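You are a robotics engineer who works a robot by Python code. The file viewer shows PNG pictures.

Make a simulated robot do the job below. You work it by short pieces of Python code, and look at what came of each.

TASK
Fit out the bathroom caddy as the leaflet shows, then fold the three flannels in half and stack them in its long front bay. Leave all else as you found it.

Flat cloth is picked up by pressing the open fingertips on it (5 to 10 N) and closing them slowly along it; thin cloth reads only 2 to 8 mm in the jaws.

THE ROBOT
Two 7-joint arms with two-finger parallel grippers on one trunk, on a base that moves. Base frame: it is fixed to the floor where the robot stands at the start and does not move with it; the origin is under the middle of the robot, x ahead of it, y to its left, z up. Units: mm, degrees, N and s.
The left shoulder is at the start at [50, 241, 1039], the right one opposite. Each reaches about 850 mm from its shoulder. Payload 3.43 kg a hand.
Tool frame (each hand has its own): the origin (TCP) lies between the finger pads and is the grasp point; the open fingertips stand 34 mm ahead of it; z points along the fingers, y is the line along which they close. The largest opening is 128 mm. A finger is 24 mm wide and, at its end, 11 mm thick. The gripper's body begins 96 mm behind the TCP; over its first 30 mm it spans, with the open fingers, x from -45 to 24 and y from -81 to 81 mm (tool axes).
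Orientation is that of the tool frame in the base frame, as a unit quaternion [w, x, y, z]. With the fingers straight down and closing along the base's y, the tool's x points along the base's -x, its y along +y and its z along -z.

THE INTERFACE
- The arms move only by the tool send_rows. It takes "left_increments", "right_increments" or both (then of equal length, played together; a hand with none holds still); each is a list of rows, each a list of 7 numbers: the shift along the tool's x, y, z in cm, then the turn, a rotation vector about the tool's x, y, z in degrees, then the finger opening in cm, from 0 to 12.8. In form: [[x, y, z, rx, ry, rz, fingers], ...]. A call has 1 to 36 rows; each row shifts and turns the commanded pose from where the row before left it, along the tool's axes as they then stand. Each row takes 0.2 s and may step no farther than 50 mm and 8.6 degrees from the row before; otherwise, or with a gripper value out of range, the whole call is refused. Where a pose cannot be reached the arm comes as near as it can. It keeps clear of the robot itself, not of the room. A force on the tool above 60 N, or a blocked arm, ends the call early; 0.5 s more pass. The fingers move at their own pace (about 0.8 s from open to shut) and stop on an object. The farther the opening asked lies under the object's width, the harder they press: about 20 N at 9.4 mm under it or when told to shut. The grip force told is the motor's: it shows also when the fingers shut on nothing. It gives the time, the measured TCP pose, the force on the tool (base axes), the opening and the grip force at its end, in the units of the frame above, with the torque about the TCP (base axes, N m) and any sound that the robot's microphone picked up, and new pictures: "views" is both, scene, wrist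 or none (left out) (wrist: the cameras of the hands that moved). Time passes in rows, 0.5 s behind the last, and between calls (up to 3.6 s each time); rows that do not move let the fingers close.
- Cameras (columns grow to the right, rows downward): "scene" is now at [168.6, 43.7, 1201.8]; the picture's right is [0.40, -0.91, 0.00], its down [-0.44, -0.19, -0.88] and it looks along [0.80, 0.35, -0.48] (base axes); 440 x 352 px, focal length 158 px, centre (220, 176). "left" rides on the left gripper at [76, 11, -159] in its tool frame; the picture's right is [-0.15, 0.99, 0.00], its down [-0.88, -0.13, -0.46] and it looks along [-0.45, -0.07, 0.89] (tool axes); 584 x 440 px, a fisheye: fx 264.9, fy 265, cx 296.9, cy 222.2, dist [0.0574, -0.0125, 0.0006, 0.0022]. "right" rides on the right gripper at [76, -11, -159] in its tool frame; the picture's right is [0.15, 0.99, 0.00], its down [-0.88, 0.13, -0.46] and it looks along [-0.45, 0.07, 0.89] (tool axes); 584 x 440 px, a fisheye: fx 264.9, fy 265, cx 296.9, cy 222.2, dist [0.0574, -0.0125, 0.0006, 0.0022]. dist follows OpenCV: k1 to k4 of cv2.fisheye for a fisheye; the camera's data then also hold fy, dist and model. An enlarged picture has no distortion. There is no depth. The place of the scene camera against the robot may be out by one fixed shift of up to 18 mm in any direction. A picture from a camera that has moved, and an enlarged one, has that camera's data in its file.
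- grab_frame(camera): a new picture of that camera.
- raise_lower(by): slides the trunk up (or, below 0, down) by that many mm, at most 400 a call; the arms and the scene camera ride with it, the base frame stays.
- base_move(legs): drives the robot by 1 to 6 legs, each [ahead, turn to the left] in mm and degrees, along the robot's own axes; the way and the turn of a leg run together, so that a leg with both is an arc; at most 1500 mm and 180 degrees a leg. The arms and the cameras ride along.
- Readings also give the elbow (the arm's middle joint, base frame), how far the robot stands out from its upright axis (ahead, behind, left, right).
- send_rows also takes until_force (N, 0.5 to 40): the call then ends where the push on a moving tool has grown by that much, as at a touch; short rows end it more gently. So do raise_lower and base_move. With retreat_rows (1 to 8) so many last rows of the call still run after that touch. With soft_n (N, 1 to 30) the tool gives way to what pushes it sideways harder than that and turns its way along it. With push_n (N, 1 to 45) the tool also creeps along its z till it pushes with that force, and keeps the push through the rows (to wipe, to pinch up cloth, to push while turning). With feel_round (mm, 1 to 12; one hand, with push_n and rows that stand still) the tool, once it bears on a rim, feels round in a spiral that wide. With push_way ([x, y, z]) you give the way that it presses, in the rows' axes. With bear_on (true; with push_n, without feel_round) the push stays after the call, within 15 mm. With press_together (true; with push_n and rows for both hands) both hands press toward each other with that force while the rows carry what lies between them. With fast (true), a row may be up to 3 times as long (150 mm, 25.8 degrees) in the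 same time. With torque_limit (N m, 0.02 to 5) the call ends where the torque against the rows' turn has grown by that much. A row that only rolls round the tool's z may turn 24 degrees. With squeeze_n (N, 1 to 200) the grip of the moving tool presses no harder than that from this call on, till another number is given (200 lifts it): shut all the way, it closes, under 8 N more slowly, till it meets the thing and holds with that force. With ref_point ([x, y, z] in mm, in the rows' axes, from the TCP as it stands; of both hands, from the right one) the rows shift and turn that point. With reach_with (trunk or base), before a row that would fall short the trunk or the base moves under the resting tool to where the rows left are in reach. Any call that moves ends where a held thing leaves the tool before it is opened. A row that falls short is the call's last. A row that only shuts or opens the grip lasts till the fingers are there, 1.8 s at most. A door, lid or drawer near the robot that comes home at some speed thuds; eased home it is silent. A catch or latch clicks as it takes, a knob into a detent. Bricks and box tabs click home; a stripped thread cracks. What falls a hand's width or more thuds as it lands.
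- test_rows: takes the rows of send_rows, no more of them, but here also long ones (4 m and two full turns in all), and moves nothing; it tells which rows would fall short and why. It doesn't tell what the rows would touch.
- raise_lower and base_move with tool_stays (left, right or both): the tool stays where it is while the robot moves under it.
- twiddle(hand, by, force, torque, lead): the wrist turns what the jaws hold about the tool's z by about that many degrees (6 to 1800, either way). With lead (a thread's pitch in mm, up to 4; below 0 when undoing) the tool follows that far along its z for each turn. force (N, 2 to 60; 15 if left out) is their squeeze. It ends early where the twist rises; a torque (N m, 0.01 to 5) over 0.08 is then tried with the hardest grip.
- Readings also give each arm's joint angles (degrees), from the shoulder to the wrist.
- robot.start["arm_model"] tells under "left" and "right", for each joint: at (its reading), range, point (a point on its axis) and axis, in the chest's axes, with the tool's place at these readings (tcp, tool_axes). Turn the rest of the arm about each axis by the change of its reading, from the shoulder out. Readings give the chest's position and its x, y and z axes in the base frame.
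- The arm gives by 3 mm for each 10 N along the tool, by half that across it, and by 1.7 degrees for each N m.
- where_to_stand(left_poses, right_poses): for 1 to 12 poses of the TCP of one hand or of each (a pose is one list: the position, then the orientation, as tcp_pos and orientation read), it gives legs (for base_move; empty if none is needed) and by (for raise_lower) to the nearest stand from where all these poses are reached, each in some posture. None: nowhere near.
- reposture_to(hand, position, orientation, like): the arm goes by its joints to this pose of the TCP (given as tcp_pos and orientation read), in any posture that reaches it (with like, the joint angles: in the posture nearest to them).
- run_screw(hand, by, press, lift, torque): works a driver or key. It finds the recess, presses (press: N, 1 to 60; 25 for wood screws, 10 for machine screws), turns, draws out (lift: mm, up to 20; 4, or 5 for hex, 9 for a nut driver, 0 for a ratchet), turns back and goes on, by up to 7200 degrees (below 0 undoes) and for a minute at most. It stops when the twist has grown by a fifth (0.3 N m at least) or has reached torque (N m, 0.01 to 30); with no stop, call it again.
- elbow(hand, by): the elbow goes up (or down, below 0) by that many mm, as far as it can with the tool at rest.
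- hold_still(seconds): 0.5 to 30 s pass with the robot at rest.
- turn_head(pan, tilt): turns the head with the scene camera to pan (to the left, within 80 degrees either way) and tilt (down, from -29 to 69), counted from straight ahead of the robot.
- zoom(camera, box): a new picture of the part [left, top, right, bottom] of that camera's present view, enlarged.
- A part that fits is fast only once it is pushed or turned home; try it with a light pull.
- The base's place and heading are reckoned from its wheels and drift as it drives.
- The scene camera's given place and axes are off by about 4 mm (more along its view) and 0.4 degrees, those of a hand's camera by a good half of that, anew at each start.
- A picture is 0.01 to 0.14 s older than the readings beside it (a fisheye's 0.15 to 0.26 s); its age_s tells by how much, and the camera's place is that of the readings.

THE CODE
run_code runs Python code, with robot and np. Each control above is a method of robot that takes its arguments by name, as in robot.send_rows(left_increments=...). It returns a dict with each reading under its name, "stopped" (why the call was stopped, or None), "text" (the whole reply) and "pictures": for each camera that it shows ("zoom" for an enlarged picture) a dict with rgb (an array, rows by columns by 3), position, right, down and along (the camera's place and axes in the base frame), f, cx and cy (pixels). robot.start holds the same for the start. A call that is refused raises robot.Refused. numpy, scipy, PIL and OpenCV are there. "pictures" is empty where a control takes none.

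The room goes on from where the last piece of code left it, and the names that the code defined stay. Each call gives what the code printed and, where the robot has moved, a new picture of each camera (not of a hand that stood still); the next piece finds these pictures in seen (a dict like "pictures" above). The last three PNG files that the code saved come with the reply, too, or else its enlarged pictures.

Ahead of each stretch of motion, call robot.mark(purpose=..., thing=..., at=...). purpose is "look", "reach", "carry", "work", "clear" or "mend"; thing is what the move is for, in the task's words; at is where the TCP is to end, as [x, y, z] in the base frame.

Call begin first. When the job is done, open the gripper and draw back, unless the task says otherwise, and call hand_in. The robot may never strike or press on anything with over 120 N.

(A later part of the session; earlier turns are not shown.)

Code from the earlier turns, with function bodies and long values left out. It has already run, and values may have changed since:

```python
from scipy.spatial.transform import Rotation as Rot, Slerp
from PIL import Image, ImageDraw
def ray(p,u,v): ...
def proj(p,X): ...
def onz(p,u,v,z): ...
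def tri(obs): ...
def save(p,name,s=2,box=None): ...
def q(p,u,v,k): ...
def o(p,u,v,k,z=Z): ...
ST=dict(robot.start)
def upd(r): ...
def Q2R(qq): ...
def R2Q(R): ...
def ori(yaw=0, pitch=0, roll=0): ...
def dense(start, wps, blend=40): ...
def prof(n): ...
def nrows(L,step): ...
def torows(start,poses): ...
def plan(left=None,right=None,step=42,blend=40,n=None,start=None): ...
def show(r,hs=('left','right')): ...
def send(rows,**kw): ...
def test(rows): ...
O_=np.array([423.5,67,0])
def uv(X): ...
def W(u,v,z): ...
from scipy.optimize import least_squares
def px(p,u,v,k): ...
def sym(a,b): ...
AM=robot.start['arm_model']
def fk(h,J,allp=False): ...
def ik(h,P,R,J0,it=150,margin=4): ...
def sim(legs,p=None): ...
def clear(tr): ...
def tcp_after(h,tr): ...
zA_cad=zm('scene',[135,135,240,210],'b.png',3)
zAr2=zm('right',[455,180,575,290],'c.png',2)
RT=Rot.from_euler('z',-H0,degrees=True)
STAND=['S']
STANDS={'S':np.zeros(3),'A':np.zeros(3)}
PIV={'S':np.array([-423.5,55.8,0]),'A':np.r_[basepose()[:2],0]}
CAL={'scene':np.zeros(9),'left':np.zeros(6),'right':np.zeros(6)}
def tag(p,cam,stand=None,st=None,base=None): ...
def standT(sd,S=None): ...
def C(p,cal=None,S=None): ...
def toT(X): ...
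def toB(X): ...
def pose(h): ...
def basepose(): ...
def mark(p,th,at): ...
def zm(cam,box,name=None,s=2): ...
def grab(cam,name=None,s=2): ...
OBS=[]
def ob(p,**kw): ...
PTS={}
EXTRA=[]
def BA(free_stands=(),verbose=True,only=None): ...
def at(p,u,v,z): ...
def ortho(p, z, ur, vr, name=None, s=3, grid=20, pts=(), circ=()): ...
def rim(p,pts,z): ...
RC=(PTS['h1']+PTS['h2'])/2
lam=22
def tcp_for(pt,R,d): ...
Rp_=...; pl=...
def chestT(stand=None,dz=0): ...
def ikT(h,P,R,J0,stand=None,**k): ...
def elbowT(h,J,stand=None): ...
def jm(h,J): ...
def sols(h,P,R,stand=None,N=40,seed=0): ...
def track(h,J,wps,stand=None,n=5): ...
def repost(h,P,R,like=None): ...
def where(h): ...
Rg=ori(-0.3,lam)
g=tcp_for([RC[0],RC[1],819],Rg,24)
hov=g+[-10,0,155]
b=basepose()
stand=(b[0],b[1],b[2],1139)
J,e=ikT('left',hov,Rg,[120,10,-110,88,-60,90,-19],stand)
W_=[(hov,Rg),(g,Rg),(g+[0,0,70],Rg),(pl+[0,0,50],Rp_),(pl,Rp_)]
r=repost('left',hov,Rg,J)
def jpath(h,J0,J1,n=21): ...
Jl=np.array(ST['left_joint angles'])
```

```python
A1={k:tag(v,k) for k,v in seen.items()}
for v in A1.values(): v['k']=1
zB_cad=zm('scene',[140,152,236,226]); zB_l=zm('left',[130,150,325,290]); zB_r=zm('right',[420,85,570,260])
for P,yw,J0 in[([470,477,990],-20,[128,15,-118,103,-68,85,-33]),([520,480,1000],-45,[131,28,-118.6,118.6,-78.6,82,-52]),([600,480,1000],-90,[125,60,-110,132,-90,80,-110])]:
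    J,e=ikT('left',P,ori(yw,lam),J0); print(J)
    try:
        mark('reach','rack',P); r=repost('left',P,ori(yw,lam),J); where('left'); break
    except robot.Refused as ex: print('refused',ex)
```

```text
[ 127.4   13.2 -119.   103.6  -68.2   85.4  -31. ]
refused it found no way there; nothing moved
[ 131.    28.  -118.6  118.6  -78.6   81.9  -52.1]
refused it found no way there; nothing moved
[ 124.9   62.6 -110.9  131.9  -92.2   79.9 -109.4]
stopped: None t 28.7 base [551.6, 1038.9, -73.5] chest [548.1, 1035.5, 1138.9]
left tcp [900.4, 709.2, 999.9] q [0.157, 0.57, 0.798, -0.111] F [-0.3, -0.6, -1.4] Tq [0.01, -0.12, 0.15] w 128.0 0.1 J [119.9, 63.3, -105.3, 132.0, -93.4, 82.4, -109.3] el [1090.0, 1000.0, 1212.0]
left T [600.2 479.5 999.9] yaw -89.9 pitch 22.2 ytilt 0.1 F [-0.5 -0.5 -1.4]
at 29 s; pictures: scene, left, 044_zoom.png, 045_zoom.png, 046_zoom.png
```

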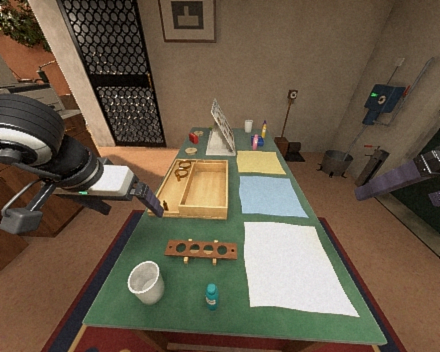

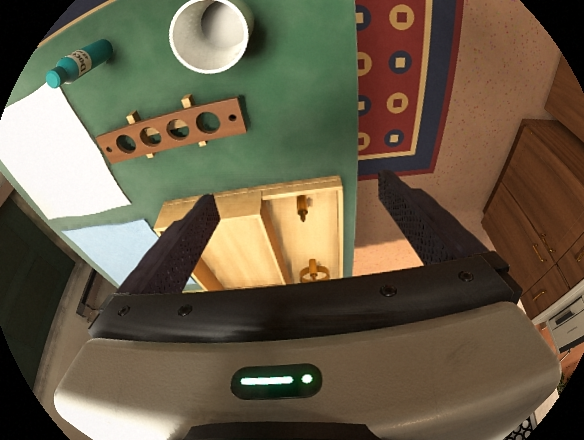

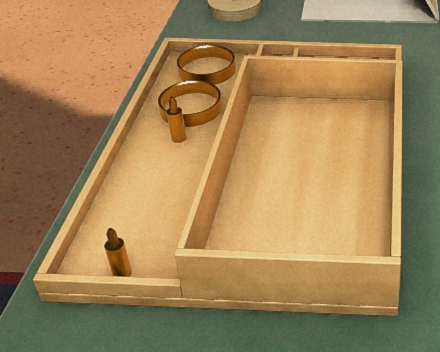

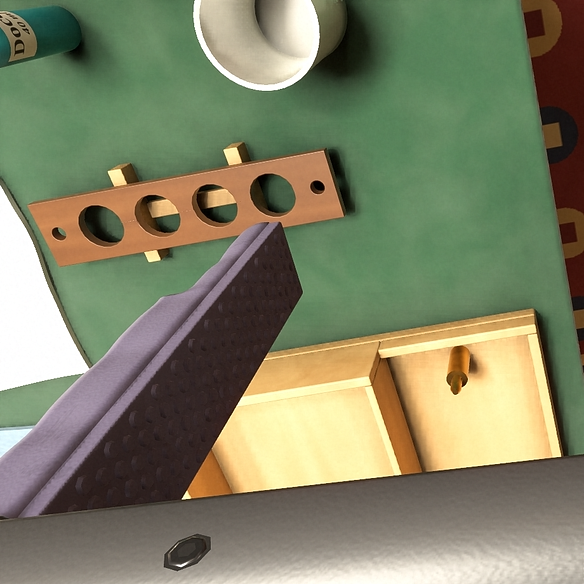

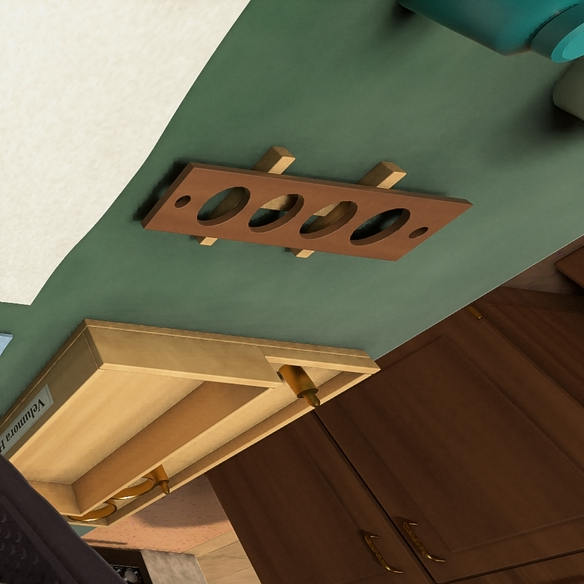

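```python
ob(zB_l,r1=(57,405),r2=(119,531),r3=(646,302),h1=(118,466),h2=(636,374),k1=(215,343),k2=(245,337),k4=(446,297),k5=(474,291))
ob(zB_r,r1=(386,337),r2=(294,458),r3=(945,407),r4=(797,523),h1=(366,403),h2=(838,464),cRLt=(764,738),cFLb=(172,639),cFLt=(202,728))
zC1=zm('left',[85,75,260,180],'a.png',2)
zC2=zm('left',[250,168,360,292],'b.png',2)
W_=[(g+[0,0,75],Rg,80),(g,Rg,72),(g+[0,0,70],Rg,36),(pl+[0,0,50],Rp_,36),(pl,Rp_,36)]
test({'left_increments':torows((*pose('left'),128),W_)})
save(zB_cad,'c.png',3); zB_cad['k']=3
```

```text
every row is in reach
at 29 s; pictures: scene, a.png, b.png, c.png
```

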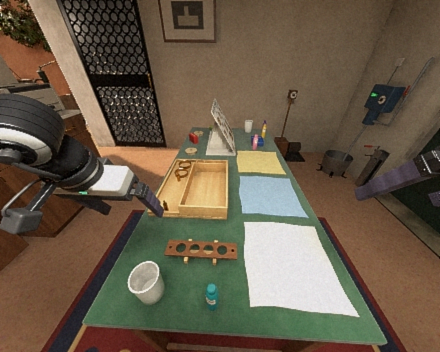

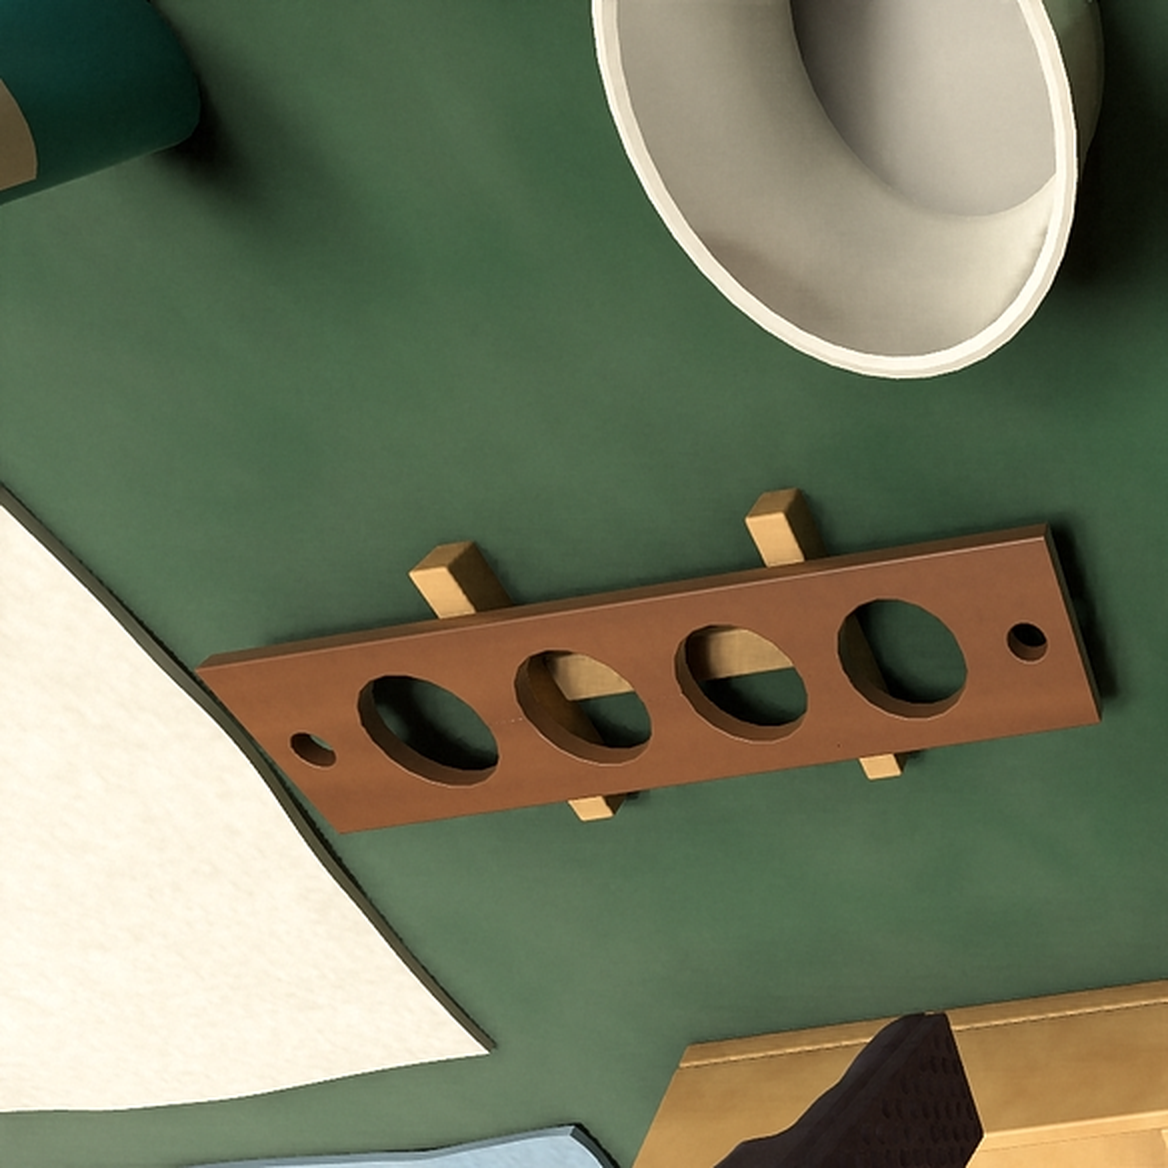

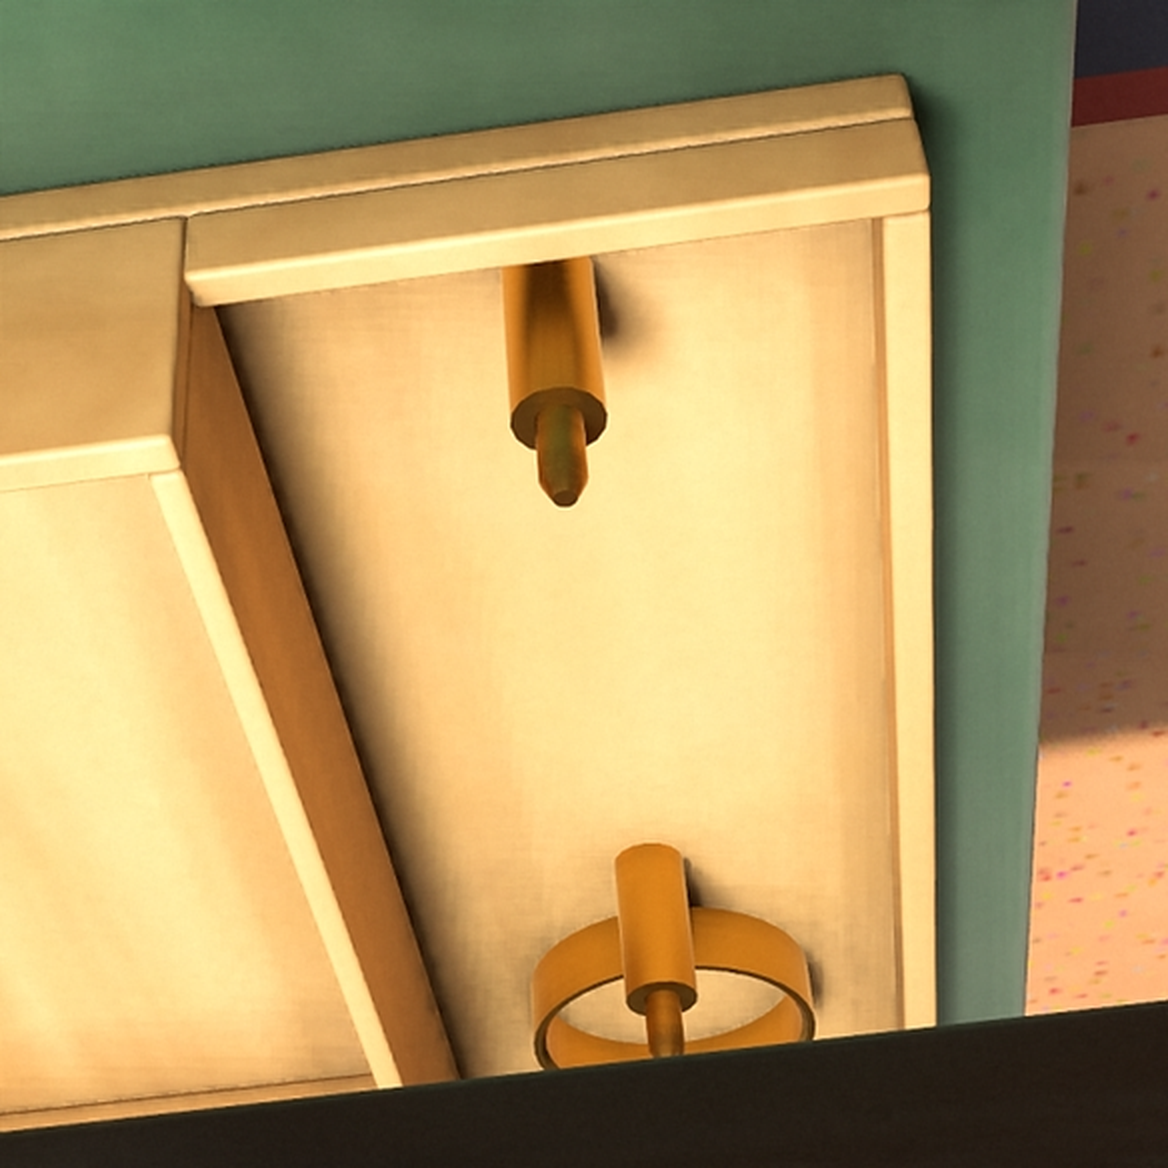

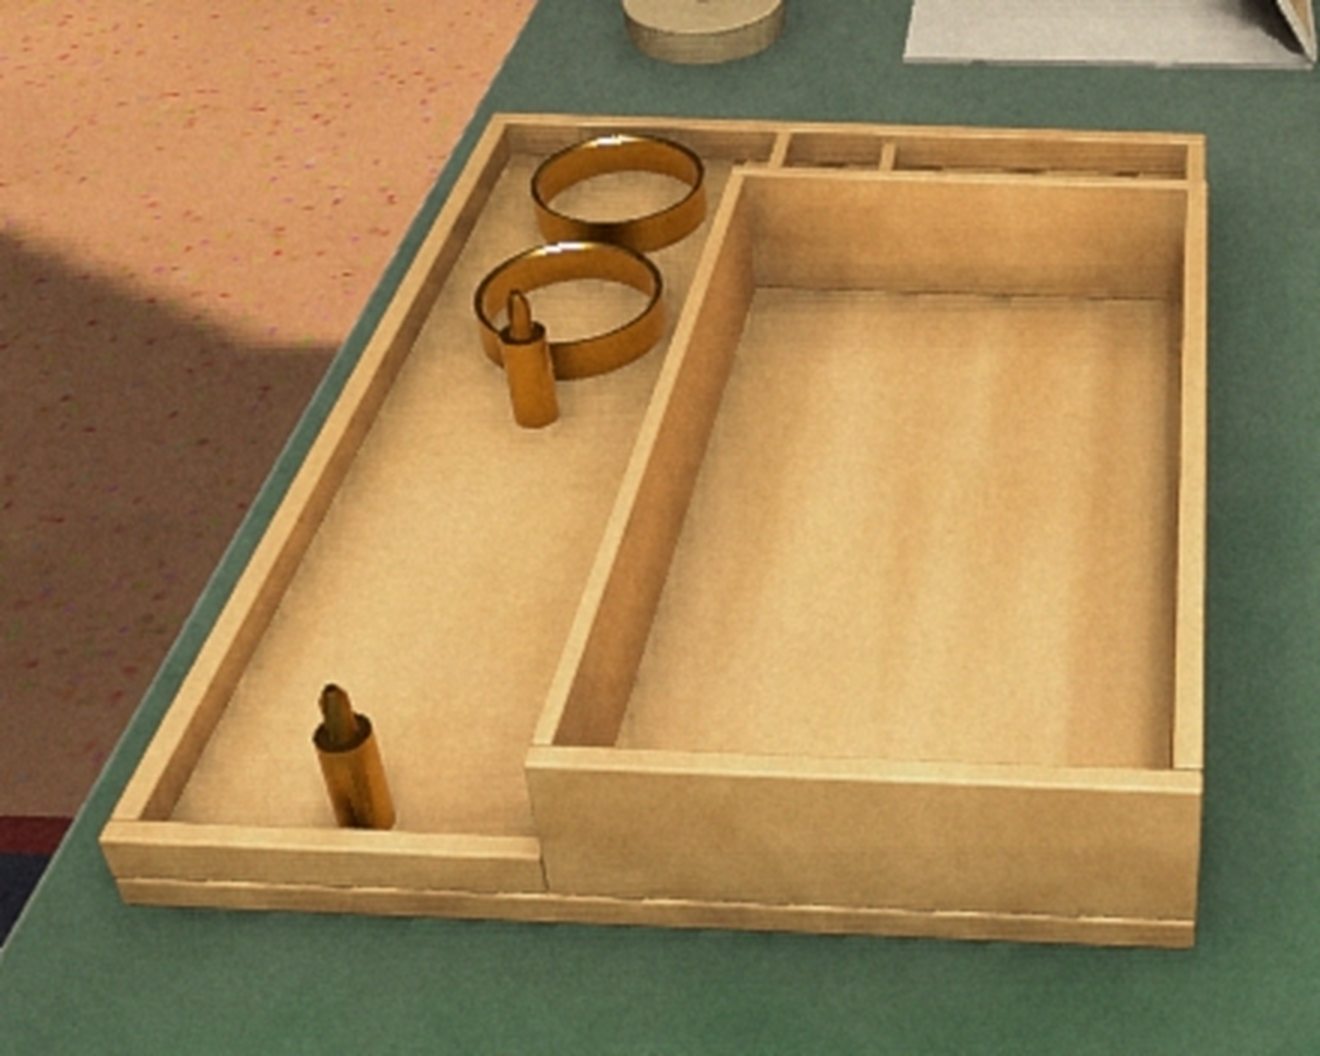

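```python
ob(zC1,r1=(194,670),r2=(341,834),r3=(1044,538),r4=(1098,722),h1=(313,750),h2=(1027,641),k1=(409,574),k2=(451,567),k3=(472,542),k4=(745,517),k5=(784,511),cFLb=(686,1046))
ob(zC2,p1=(564,498),s1=(559,419),s2=(661,999),cRLt=(930,176),cRLb=(903,74),cMLt=(171,437))
ob(zB_cad,p1=(332,688),s1=(342,733),p2=(516,292),s2=(522,331),cRLt=(101,839),cRLb=(124,905),cFLb=(1193,947),cFLt=(1201,792),cMLt=(526,766),cRRt=(494,114),cFRt=(1204,135))
ob(zA_cad,s1=(304,660),s2=(499,324)); ob(zAr2,s1=(746,563))
EXTRA.append(lambda P,c:np.r_[(P['s1'][2]-P['s2'][2])/.3,(P['s1']-P['p1'])[:2]/.3,(P['s2']-P['p2'])[:2]/.3,(P['cRRt'][2]-P['cRLt'][2])/.3,(P['cFRt'][2]-P['cRLt'][2])/.3])
BA()
RC=(PTS['h1']+PTS['h2'])/2; d=PTS['h2']-PTS['h1']; ry=np.degrees(np.arctan2(d[1],d[0])); print(RC,ry,np.linalg.norm(d),np.linalg.norm(PTS['s1']-PTS['s2']))
Rg=ori(ry,lam); g=tcp_for([RC[0],RC[1],RC[2]-4],Rg,24)
rows=plan(left=[(g+[20,0,135],ori(ry-12,lam),85),(g+[0,0,50],Rg,76)])
t=test(rows)
if 'every row' in t['text']:
    mark('reach','rack',g+[0,0,50]); r=send(rows); where('left')
```

```text
cal {'scene': array([ 0.18,  0.29,  0.37,  0.25, -0.25, -0.8 , -0.26, -2.04, -3.73]), 'left': array([-2.11, -0.8 , -1.94, -0.17,  0.22, -0.93]), 'right': array([-7.89,  1.36, -0.39, -0.37,  0.13, -0.26])} stands {'S': array([0., 0., 0.]), 'A': array([-21.5 ,   8.22,  -2.38])}
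rms 0.9464943446219557 bad [('r1', 'left', array([-0.5,  3.1])), ('r1', 'right', array([ 3.7, -0.5])), ('r3', 'right', array([2.5, 1.2])), ('r4', 'right', array([-2.4, -2.6])), ('cFLt', 'right', array([ 6. , -0.4]))]
cFLb [364.3 340.7 802.9]; cFLt [363.7 339.4 864. ]; cFRt [369.4 -57.6 829. ]; cMLt [540.3 342.7 864.3]; cRLb [662.6 343.9 802.5]; cRLt [662.5 344.3 829. ]; cRRt [667.5 -53.4 829. ]; h1 [343.5 473.5 825.8]; h2 [532.6 474.9 826.3]; k1 [391.5 508.4 818. ]; k2 [401.4 508.3 817.3]; k3 [401.  508.6 803. ]; k4 [475.  509.3 818.4]; k5 [484.2 509.3 818. ]; p1 [599.2 320.  865.4]; p2 [602.3 129.4 865.3]; r1 [331.8 496.9 825.9]; r2 [332.5 449.8 825.8]; r3 [543.8 498.4 826.2]; r4 [544.4 451.3 826.4]; s1 [599.3 320.2 849.4]; s2 [602.3 129.4 849.4]; teal [392.9 600.4 904.6]; 
[438.1 474.2 826. ] 0.41044908319433815 189.10046624043656 190.7858274228737
every row is in reach
stopped: None t 32.1 base [551.6, 1038.9, -73.5] chest [547.9, 1035.5, 1139.1]
left tcp [739.3, 650.2, 894.3] q [0.187, -0.162, 0.968, 0.033] F [-0.2, -0.7, -0.6] Tq [0.19, -0.28, 0.38] w 77.2 0.1 J [104.9, 6.9, -112.4, 90.7, -77.8, 91.6, -8.7] el [897.0, 772.0, 1211.0]
  * left joints allow a turn about the tool's z of [160.0, -190.0]
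left T [428.7 475.7 894.3] yaw 0.2 pitch 21.9 ytilt 0.2 F [-0.4 -0.6 -0.6]
at 32 s; pictures: scene, left
```

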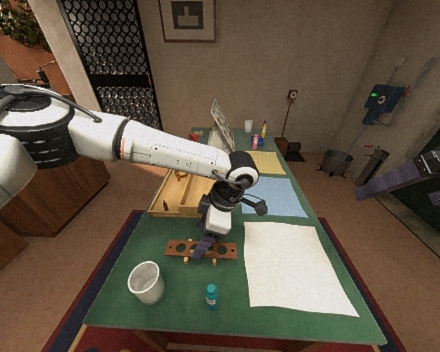

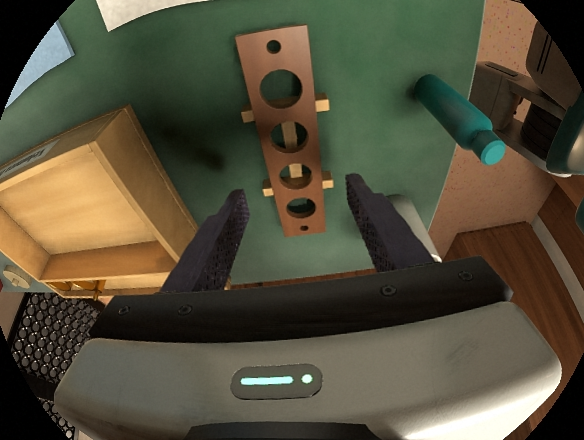

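```python
def overlay(p,name,names=None,extra=()):
    im=save(p,name,p['k']); d=ImageDraw.Draw(im); c=C(p); k=p['k']
    for n,P in list(PTS.items())+[('',P) for P in extra]:
        if names and n not in names and n!='': continue
        if (np.array(P)-c['position'])@c['along']<=0: continue
        u,v=(proj(c,P)+.5)*k-.5; d.line([u-7,v,u+7,v],fill='cyan'); d.line([u,v-7,u,v+7],fill='cyan'); d.text((u+5,v+4),n,fill='cyan')
    for pp,n,u,v in OBS:
        if pp is p: u,v=(u+.5)*k-.5,(v+.5)*k-.5; d.ellipse([u-2,v-2,u+2,v+2],outline='red')
    im.save(name)
overlay(zB_r,'a.png'); overlay(zB_l,'b.png')
zD1=zm('left',[195,15,385,245]); overlay(zD1,'c.png')
```

```text
at 32 s; pictures: a.png, b.png, c.png
```

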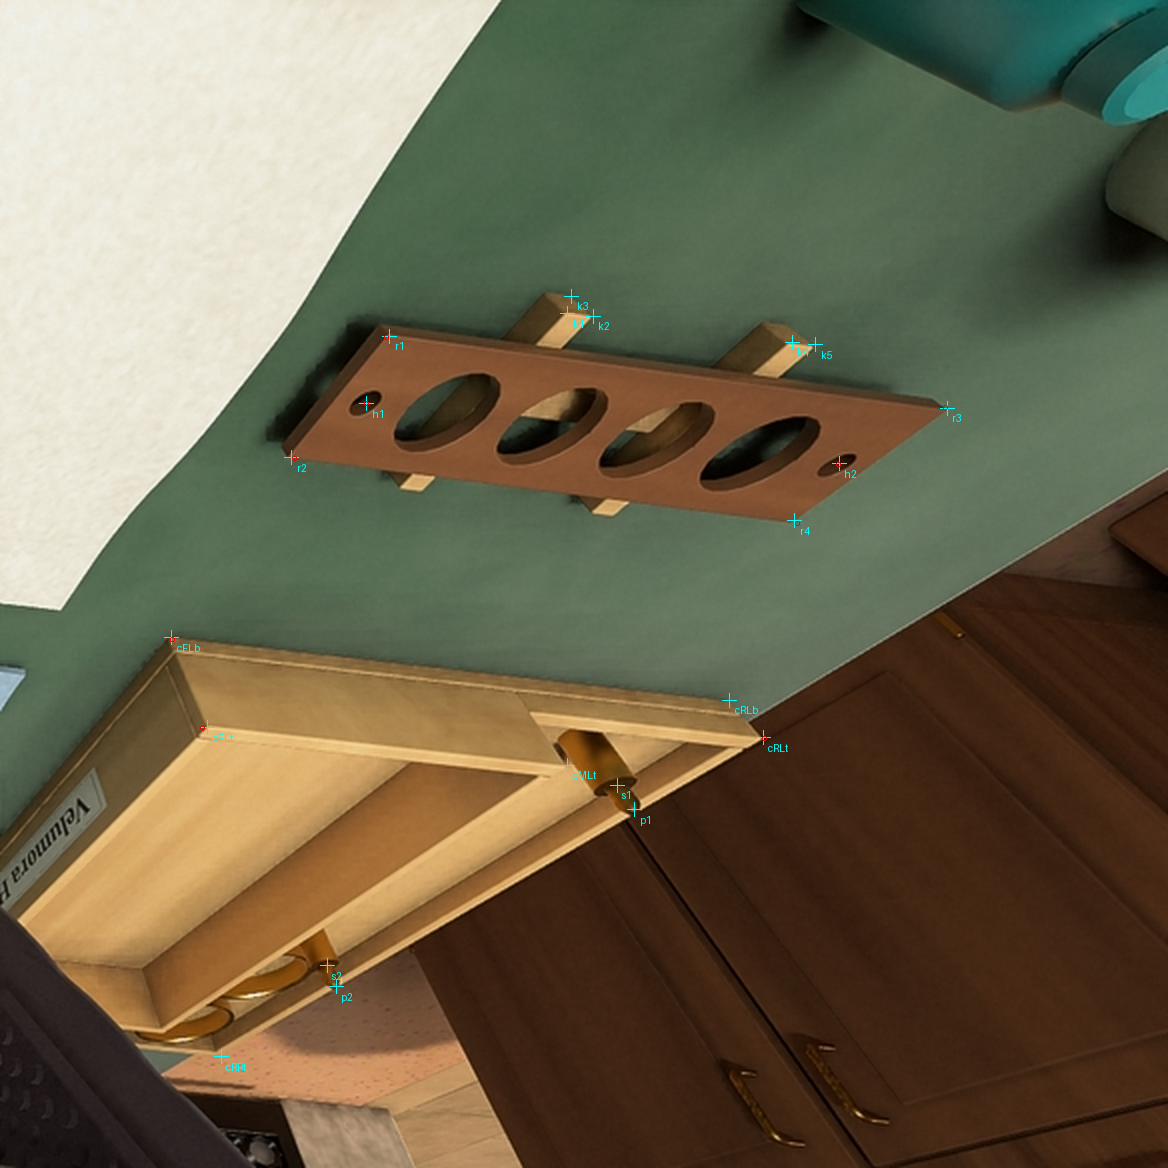

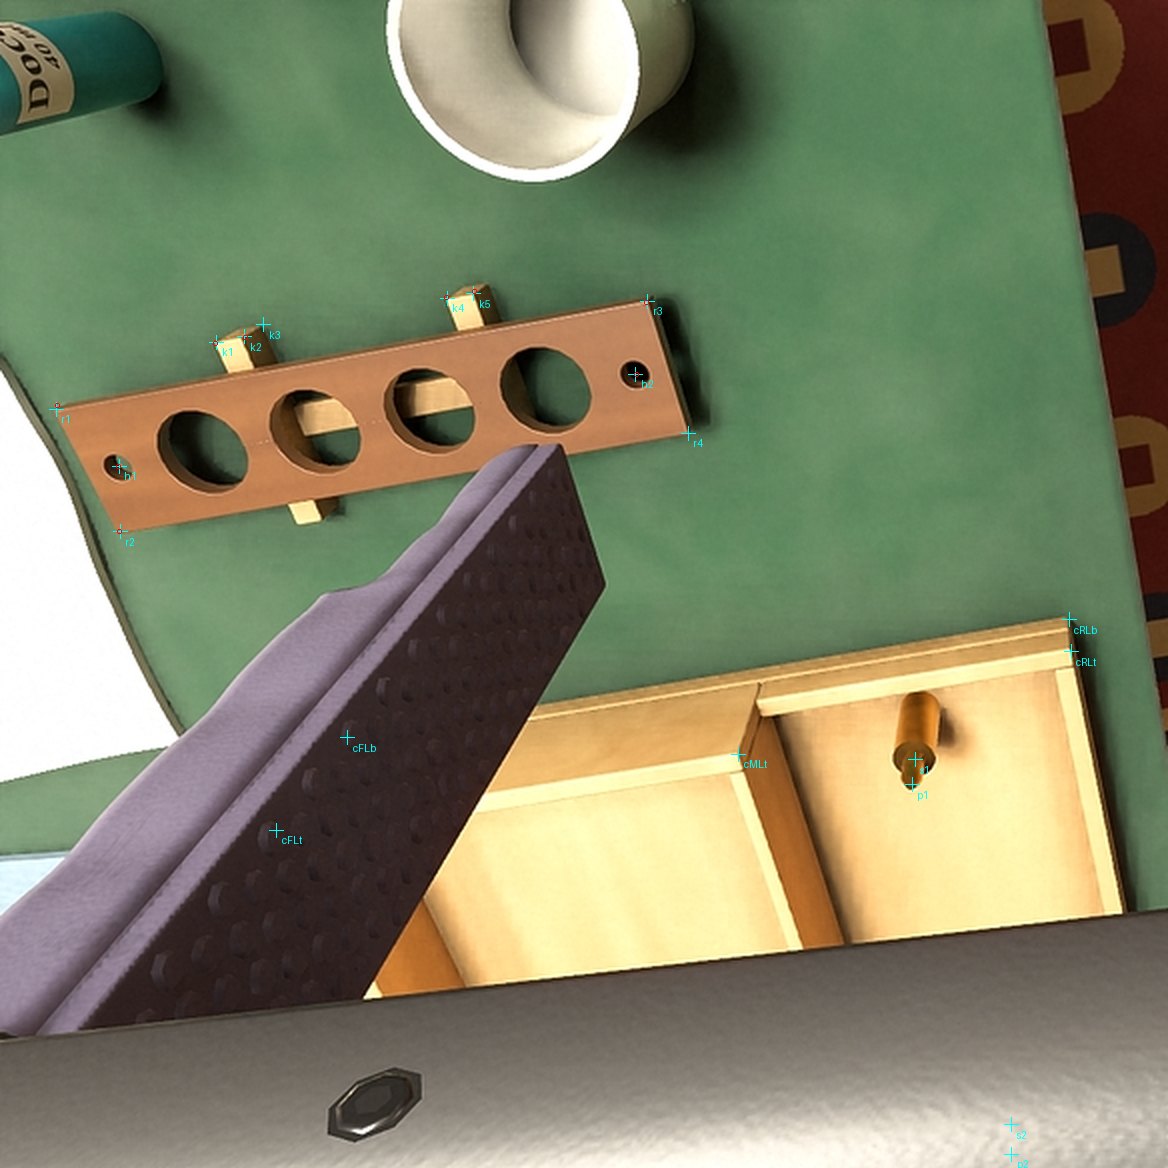

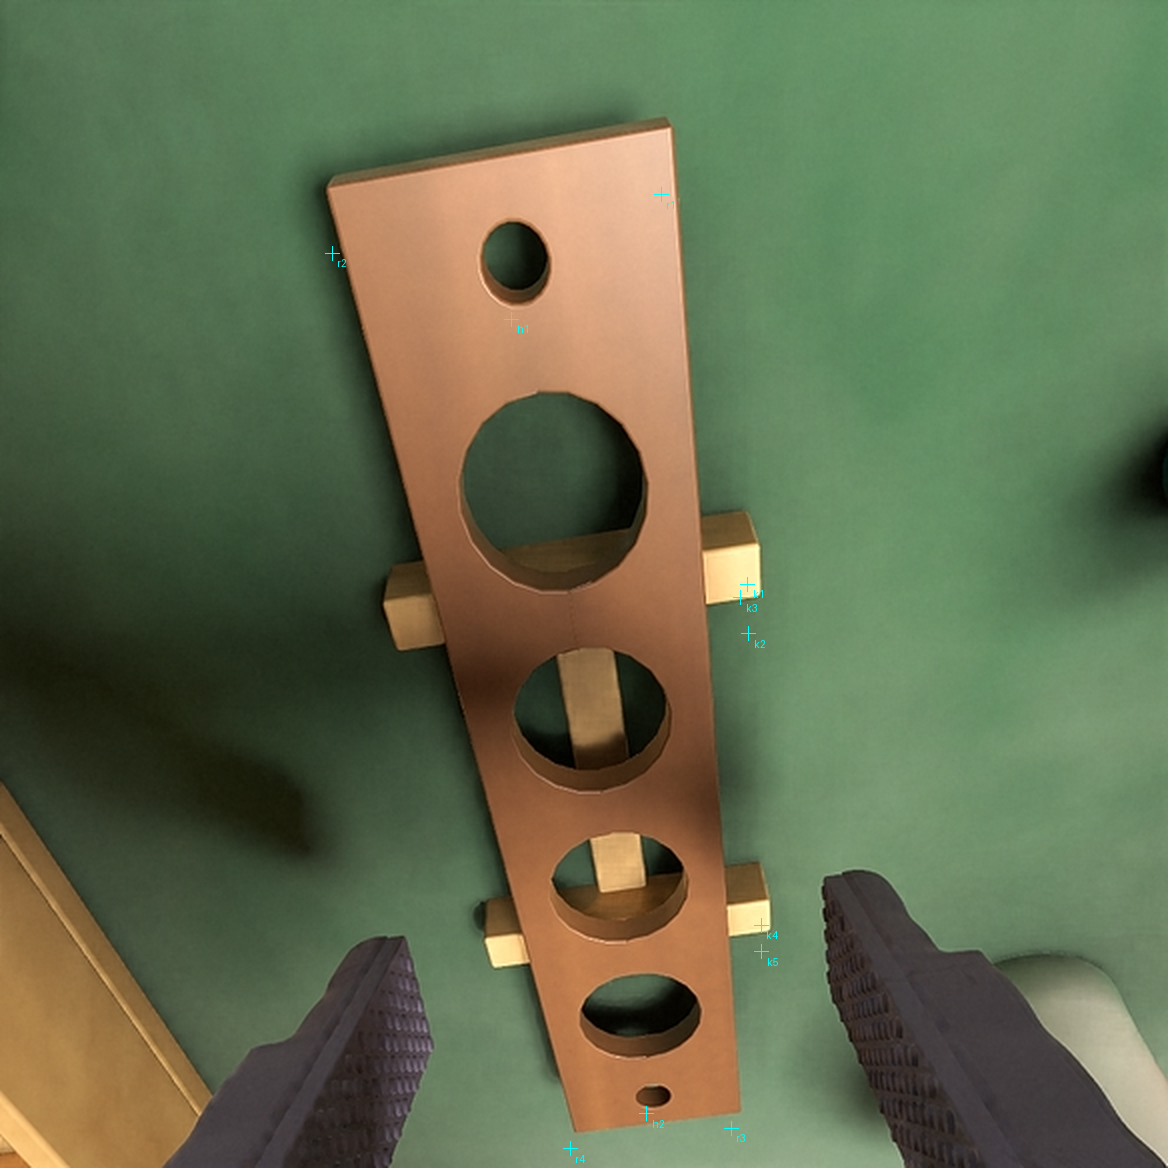

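```python
ob(zD1,r1=(672,128),r2=(327,189),h1=(515,262),h2=(653,1096),r3=(739,1110),r4=(576,1131),k1=(759,545),k2=(760,598),k4=(769,900),k5=(770,930))
SHOT={}
def shot(p):
    if 'shot' not in p:
        key=None
        for k in SHOT:
            if k[0]==p['cam'] and k[1]==p['stand'] and np.linalg.norm(np.array(k[2:])-p['position'])<.8: key=k
        if key is None: key=(p['cam'],p['stand'])+tuple(np.round(p['position'],1)); SHOT[key]=np.zeros(6)
        p['shot']=key
    return p['shot']
def rv(x):
    x=np.radians(x); K=np.array([[0,-x[2],x[1]],[x[2],0,-x[0]],[-x[1],x[0],0]]); return np.eye(3)+K+K@K/2
def C(p,cal=None,S=None,SH=None,own=True):
    c=(cal or CAL)[p['cam']]; Rp=p['Rp']; e=(SH or SHOT)[shot(p)] if own else np.zeros(6)
    pos=np.array(p['position'],float)+Rp@c[:3]+e[:3]
    if p['cam']=='scene': pos=pos+p['Rc']@c[6:9]
    dR=rv(Rp@c[3:6]+e[3:]); A,b=standT(p['stand'],S); o_={k:p[k] for k in p if k in('f','fy','cx','cy','dist','model','rgb')}
    o_['position']=A@pos+b; M=A@dR
    for k in('right','down','along'): o_[k]=M@p[k]
    return o_
RTm=RT.as_matrix(); RTb=RT.apply(-O_)
def standT(sd,S=None):
    d=(S or STANDS)[sd]; a=np.radians(d[2]); Rz=np.array([[np.cos(a),-np.sin(a),0],[np.sin(a),np.cos(a),0],[0,0,1]])
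    return Rz@RTm, Rz@(RTb-PIV[sd])+PIV[sd]+np.array([d[0],d[1],0])
def projN(c,X):
    D=X-c['position']; x,y,z=D@c['right'],D@c['down'],D@c['along']
    if c.get('model')=='fisheye':
        r=np.hypot(x,y)+1e-9; th=np.arctan2(r,z); k=c['dist']; rd=th*(1+k[0]*th**2+k[1]*th**4+k[2]*th**6+k[3]*th**8); return np.c_[c['cx']+c['f']*rd*x/r,c['cy']+c['fy']*rd*y/r]
    return np.c_[c['cx']+c['f']*x/z,c['cy']+c['f']*y/z]
def BA(free_stands=(),verbose=True,only=None):
    names=sorted({o_[1] for o_ in OBS if sum(1 for x in OBS if x[1]==o_[1])>=2}); ni={n:i for i,n in enumerate(names)}
    obs=[o_ for o_ in OBS if o_[1] in names]
    for n in names:
        if n not in PTS: PTS[n]=tri([(C(p),u,v) for p,m,u,v in obs if m==n])[0]
    grp={}
    for p,n,u,v in obs: grp.setdefault(id(p),(p,[],[]))[1].append(ni[n]); grp[id(p)][2].append((u,v))
    grp=[(p,np.array(i),np.array(w)) for p,i,w in grp.values()]
    shots=sorted({shot(p) for p,_,_ in grp}); ns=len(shots); i0=21+3*len(free_stands); i1=i0+6*ns
    def unpack(x):
        cal={'scene':x[:9],'left':x[9:15],'right':x[15:21]}; S=dict(STANDS)
        for j,s_ in enumerate(free_stands): S[s_]=x[21+3*j:24+3*j]
        return cal,S,{k:x[i0+6*j:i0+6*j+6] for j,k in enumerate(shots)},x[i1:].reshape(-1,3)
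    sig=np.r_[[3,3,4.5],[.35]*3,[10]*3,[1.8]*3,[.2]*3,[1.8]*3,[.2]*3]
    ssig=np.concatenate([[.3]*3+[.04]*3 if k[0]=='scene' else [.6]*3+[.1]*3 for k in shots])
    def res(x,det=False):
        cal,S,SH,P=unpack(x); out=[]
        for p,i,w in grp:
            c=C(p,cal,S,SH); d=np.linalg.norm(P[i]-c['position'],axis=1)[:,None]
            out.append((projN(c,P[i])-w)*d/c['f']/(.25+d*.0006))
        if det: return out
        e=np.concatenate(out).ravel(); e=np.sign(e)*np.sqrt(8*(np.sqrt(1+e*e/4)-1)); Pd=dict(zip(names,P))
        return np.r_[e,x[:21]/sig,x[i0:i1]/ssig,np.concatenate([np.atleast_1d(f(Pd,cal)) for f in EXTRA])]
    x0=np.r_[CAL['scene'],CAL['left'],CAL['right'],np.concatenate([STANDS[s_] for s_ in free_stands]) if free_stands else [],np.concatenate([SHOT[k] for k in shots]),np.concatenate([PTS[n] for n in names])]
    s_=least_squares(res,x0,x_scale='jac',max_nfev=12,ftol=1e-4); cal,S,SH,P=unpack(s_.x)
    CAL.update(cal);STANDS.update(S);SHOT.update(SH);PTS.update(dict(zip(names,P)))
    with np.printoptions(precision=2):
        print('cal',CAL,'stands',{k:STANDS[k] for k in free_stands})
        print('shots',[(k[0][0]+k[1],SHOT[k]) for k in shots if np.abs(SHOT[k]/np.r_[[.6]*3,[.1]*3]).max()>1.3])
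    e=res(s_.x,True); print('rms %.2f'%np.sqrt(np.mean(np.square(np.concatenate(e)))),'bad',[(names[j],p['cam'],x) for (p,i,w),ee in zip(grp,e) for j,x in zip(i,ee) if np.linalg.norm(x)>2.5])
    if verbose: print('; '.join(n+' '+str(PTS[n]) for n in names if only is None or n in only))
for k in CAL: CAL[k]=CAL[k]*0
import time; t0=time.time(); BA(); print(time.time()-t0)
```

```text
cal {'scene': array([ 0.23,  0.55,  0.26,  0.28,  0.28, -0.5 , -2.33, -2.72, -5.7 ]), 'left': array([-3.09, -0.51,  1.36,  0.16,  0.15, -0.29]), 'right': array([-1.62, -0.88, -1.15, -0.02, -0.03,  0.16])} stands {}
shots [('lA', array([-0.64,  0.18,  0.07,  0.1 ,  0.18, -0.04]))]
rms 0.84 bad [('r2', 'right', array([-4.3,  0.4])), ('r3', 'right', array([1.7, 1.8])), ('r4', 'right', array([-3.1, -2.3])), ('cFLt', 'right', array([ 5.4, -0.1]))]
cFLb [359.1 342.  800.1]; cFLt [358.6 340.8 861.5]; cFRt [360.  -57.7 826.3]; cMLt [535.6 342.4 861.7]; cRLb [657.7 342.3 799.8]; cRLt [657.6 342.8 826.3]; cRRt [658.7 -56.  826.3]; h1 [339.7 475.2 822.9]; h2 [529.4 474.5 823.1]; k1 [388.1 509.5 814.9]; k2 [398.1 509.4 814.1]; k3 [397.6 509.7 799.9]; k4 [471.9 509.6 815. ]; k5 [481.3 509.4 814.6]; p1 [594.1 319.2 863. ]; p2 [595.1 128.8 863.2]; r1 [328.1 498.8 822.9]; r2 [328.2 451.4 822.9]; r3 [540.9 498.  822.9]; r4 [540.8 450.9 823.2]; s1 [594.2 319.3 846.8]; s2 [595.  128.8 846.9]; teal [390.7 601.9 901.4]
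1.1023204326629639
at 32 s; pictures: none, as the robot has not moved
```

```python
OBS[:]=[o_ for o_ in OBS if not(o_[0] is zB_r and o_[1] in('r1','r2','r3','r4','cFLt'))]
BA(only=['h1','h2','s1','s2','p1','p2','cFLb','teal'])
def toolcam(p):
    # camera of a hand picture in that hand's tool frame (uses the present pose)
    c=C(p,own=False); P,R=pose(p['cam']); o_=dict(c); o_['position']=R.inv().apply(c['position']-P)
    for k in('right','down','along'): o_[k]=R.inv().apply(c[k])
    return o_
tc=toolcam(zD1)
for u,v in[(405,937),(433,1052),(824,879)]: print(onz(tc,(u+.5)/2-.5,(v+.5)/2-.5,34))
print(ST['left_grip_width'])
```

```text
cal {'scene': array([ 0.24,  0.55,  0.26,  0.29,  0.26, -0.48, -2.37, -2.86, -5.73]), 'left': array([-3.14, -0.48,  1.2 ,  0.16,  0.16, -0.27]), 'right': array([-1.44, -1.02, -1.01, -0.04, -0.07,  0.16])} stands {}
shots [('lA', array([-0.66,  0.16,  0.05,  0.09,  0.18, -0.04]))]
rms 0.60 bad []
cFLb [359.1 342.1 800.3]; h1 [339.6 475.2 823. ]; h2 [529.4 474.6 823.2]; p1 [594.  319.3 863.2]; p2 [595.  129.  863.5]; s1 [594.2 319.5 847. ]; s2 [595.  129.  847.1]; teal [390.7 602.  901.5]
[ 11.5 -40.5  34. ]
[-12.8 -40.6  34. ]
[11.7 38.5 34. ]
77.2
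at 32 s; pictures: none, as the robot has not moved
```

```python
def finger_con(p,pn,pf,qn):
    # pn,pf: near and far tip corners of one finger, qn: near tip corner of the other
    P,R=np.array(ST[p['cam']+'_tcp_pos']),Q2R(ST[p['cam']+'_orientation']).as_matrix(); k=p['k']
    ds=[R.T@ray(p,(u+.5)/k-.5,(v+.5)/k-.5)[1] for u,v in(pn,pf,qn)]; o0=R.T@(np.array(p['position'])-P); cam=p['cam']
    def f(Pd,cal):
        c=cal[cam]; o_=o0+c[:3]; X=[]
        for d in ds: d=rv(c[3:6])@d; X.append(o_+d*(34-o_[2])/d[2])
        return np.array([(X[0][0]+X[1][0])/2/.4,(X[0][1]+X[2][1])/2/.3,(X[0][0]-X[2][0])/.5])
    EXTRA.append(f); print(f(None,CAL))
finger_con(zD1,(405,937),(433,1052),(824,879))
BA(only=['h1','h2','s1','s2','p1','p2','cFLb','teal'])
c=C(zD1,own=False); hh=[onz(c,(u+.5)/2-.5,(v+.5)/2-.5,823) for u,v in((515,262),(653,1096))]; print(hh)
RC=(hh[0]+hh[1])/2; d=PTS['h2']-PTS['h1']; ry=np.degrees(np.arctan2(d[1],d[0])); print(RC,ry)
Rg=ori(ry,lam); g=tcp_for([RC[0],RC[1],819],Rg,24)
def stay(h,gr,n=1): return {h+'_increments':[[0,0,0,0,0,0,gr/10]]*n}
def cat(*rs):
    return {k:sum([r_[k] for r_ in rs],[]) for k in rs[0]}
mark('reach','rack',g)
r=send(cat(plan(left=[(g,Rg,62)],step=18),stay('left',36,2))); where('left')
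```

```text
[-1.6 -3.3 -0.3]
cal {'scene': array([ 0.21,  0.6 ,  0.17,  0.26,  0.28, -0.47, -3.02, -2.61, -5.85]), 'left': array([-2.78,  0.46,  1.56,  0.18,  0.19, -0.25]), 'right': array([-0.75, -1.39, -0.96, -0.04, -0.04,  0.17])} stands {}
shots [('lA', array([-0.83,  0.26,  0.07,  0.1 ,  0.2 , -0.06]))]
rms 0.60 bad []
cFLb [359.2 342.4 799.3]; h1 [339.7 475.7 822. ]; h2 [529.8 475.  822.2]; p1 [594.5 319.5 862.3]; p2 [595.3 129.1 862.5]; s1 [594.6 319.7 846.1]; s2 [595.3 129.  846.1]; teal [390.9 602.6 900.7]
[array([338.6, 475.9, 823. ]), array([527.7, 475.5, 823. ])]
[433.2 475.7 823. ] -0.2118784006547532
stopped: None t 34.2 base [551.6, 1038.9, -73.5] chest [548.0, 1035.4, 1139.1]
left tcp [735.2, 648.2, 841.6] q [0.189, -0.159, 0.969, 0.031] F [-0.5, -0.7, -0.5] Tq [0.09, -0.12, 0.28] w 47.7 19.8 J [99.3, 4.5, -115.8, 88.4, -82.3, 87.5, -7.8] el [887.0, 763.0, 1181.0]
  * left_mean force [-0.53, -0.68, -0.45]
  * right_mean force [-2.37, 0.6, -1.69]
  * left joints allow a turn about the tool's z of [160.0, -180.0]
left T [424.2 475.1 841.6] yaw -0.2 pitch 22.1 ytilt -0.0 F [-0.7 -0.5 -0.5]
at 34 s; pictures: scene, left
```

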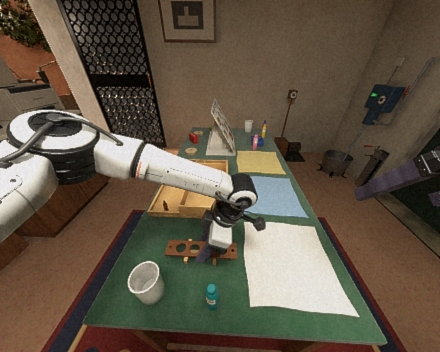

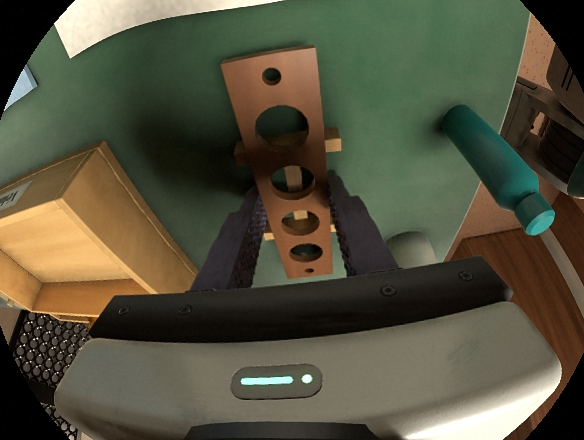

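```python
zE0=zm('left',[205,35,385,285]); Pg,Rgm=pose('left')
hT=[Rgm.inv().apply(PTS[k]-Pg) for k in('h1','h2')]; print(hT)
d=PTS['s2']-PTS['s1']; py=np.degrees(np.arctan2(d[1],d[0])); Rp_=ori(py,lam); SC=(PTS['s1']+PTS['s2'])/2
pl=SC+[0,0,8]-Rp_.apply((hT[0]+hT[1])/2); print(py,pl)
rows=plan(left=[(Pg+[0,0,90],Rg,36),(pl+[0,0,65],Rp_,36),(pl+[0,0,26],Rp_,36)],step=36)
t=test(rows)
if 'every row' in t['text']:
    mark('carry','rack',pl+[0,0,26]); r=send(rows); where('left')
    zE1=zm('left',[205,35,385,285],'a.png',2); zE2=zm('scene',[140,152,236,226],'b.png',3); save(zE0,'c.png',2)
```

```text
[array([ 85.7,   0.4, -13.6]), array([-90.6,   0.3,  57.6])]
-89.80236607460493 [594.6 234.9 873.6]
every row is in reach
stopped: None t 38.7 base [551.6, 1038.9, -73.5] chest [548.1, 1035.5, 1139.2]
left tcp [973.9, 475.6, 899.4] q [0.156, 0.569, 0.8, -0.112] F [-0.2, -0.6, 0.2] Tq [0.25, -0.17, 0.41] w 47.7 20.2 J [99.9, 33.6, -111.7, 71.2, -91.8, 60.4, -137.2] el [1018.0, 845.0, 1178.0]
  * left joints allow a turn about the tool's z of [30.0, -310.0]
left T [594.5 234.7 899.4] yaw -89.7 pitch 22.1 ytilt -0.1 F [-0.4 -0.5  0.2]
at 39 s; pictures: scene, left, a.png, b.png, c.png
```

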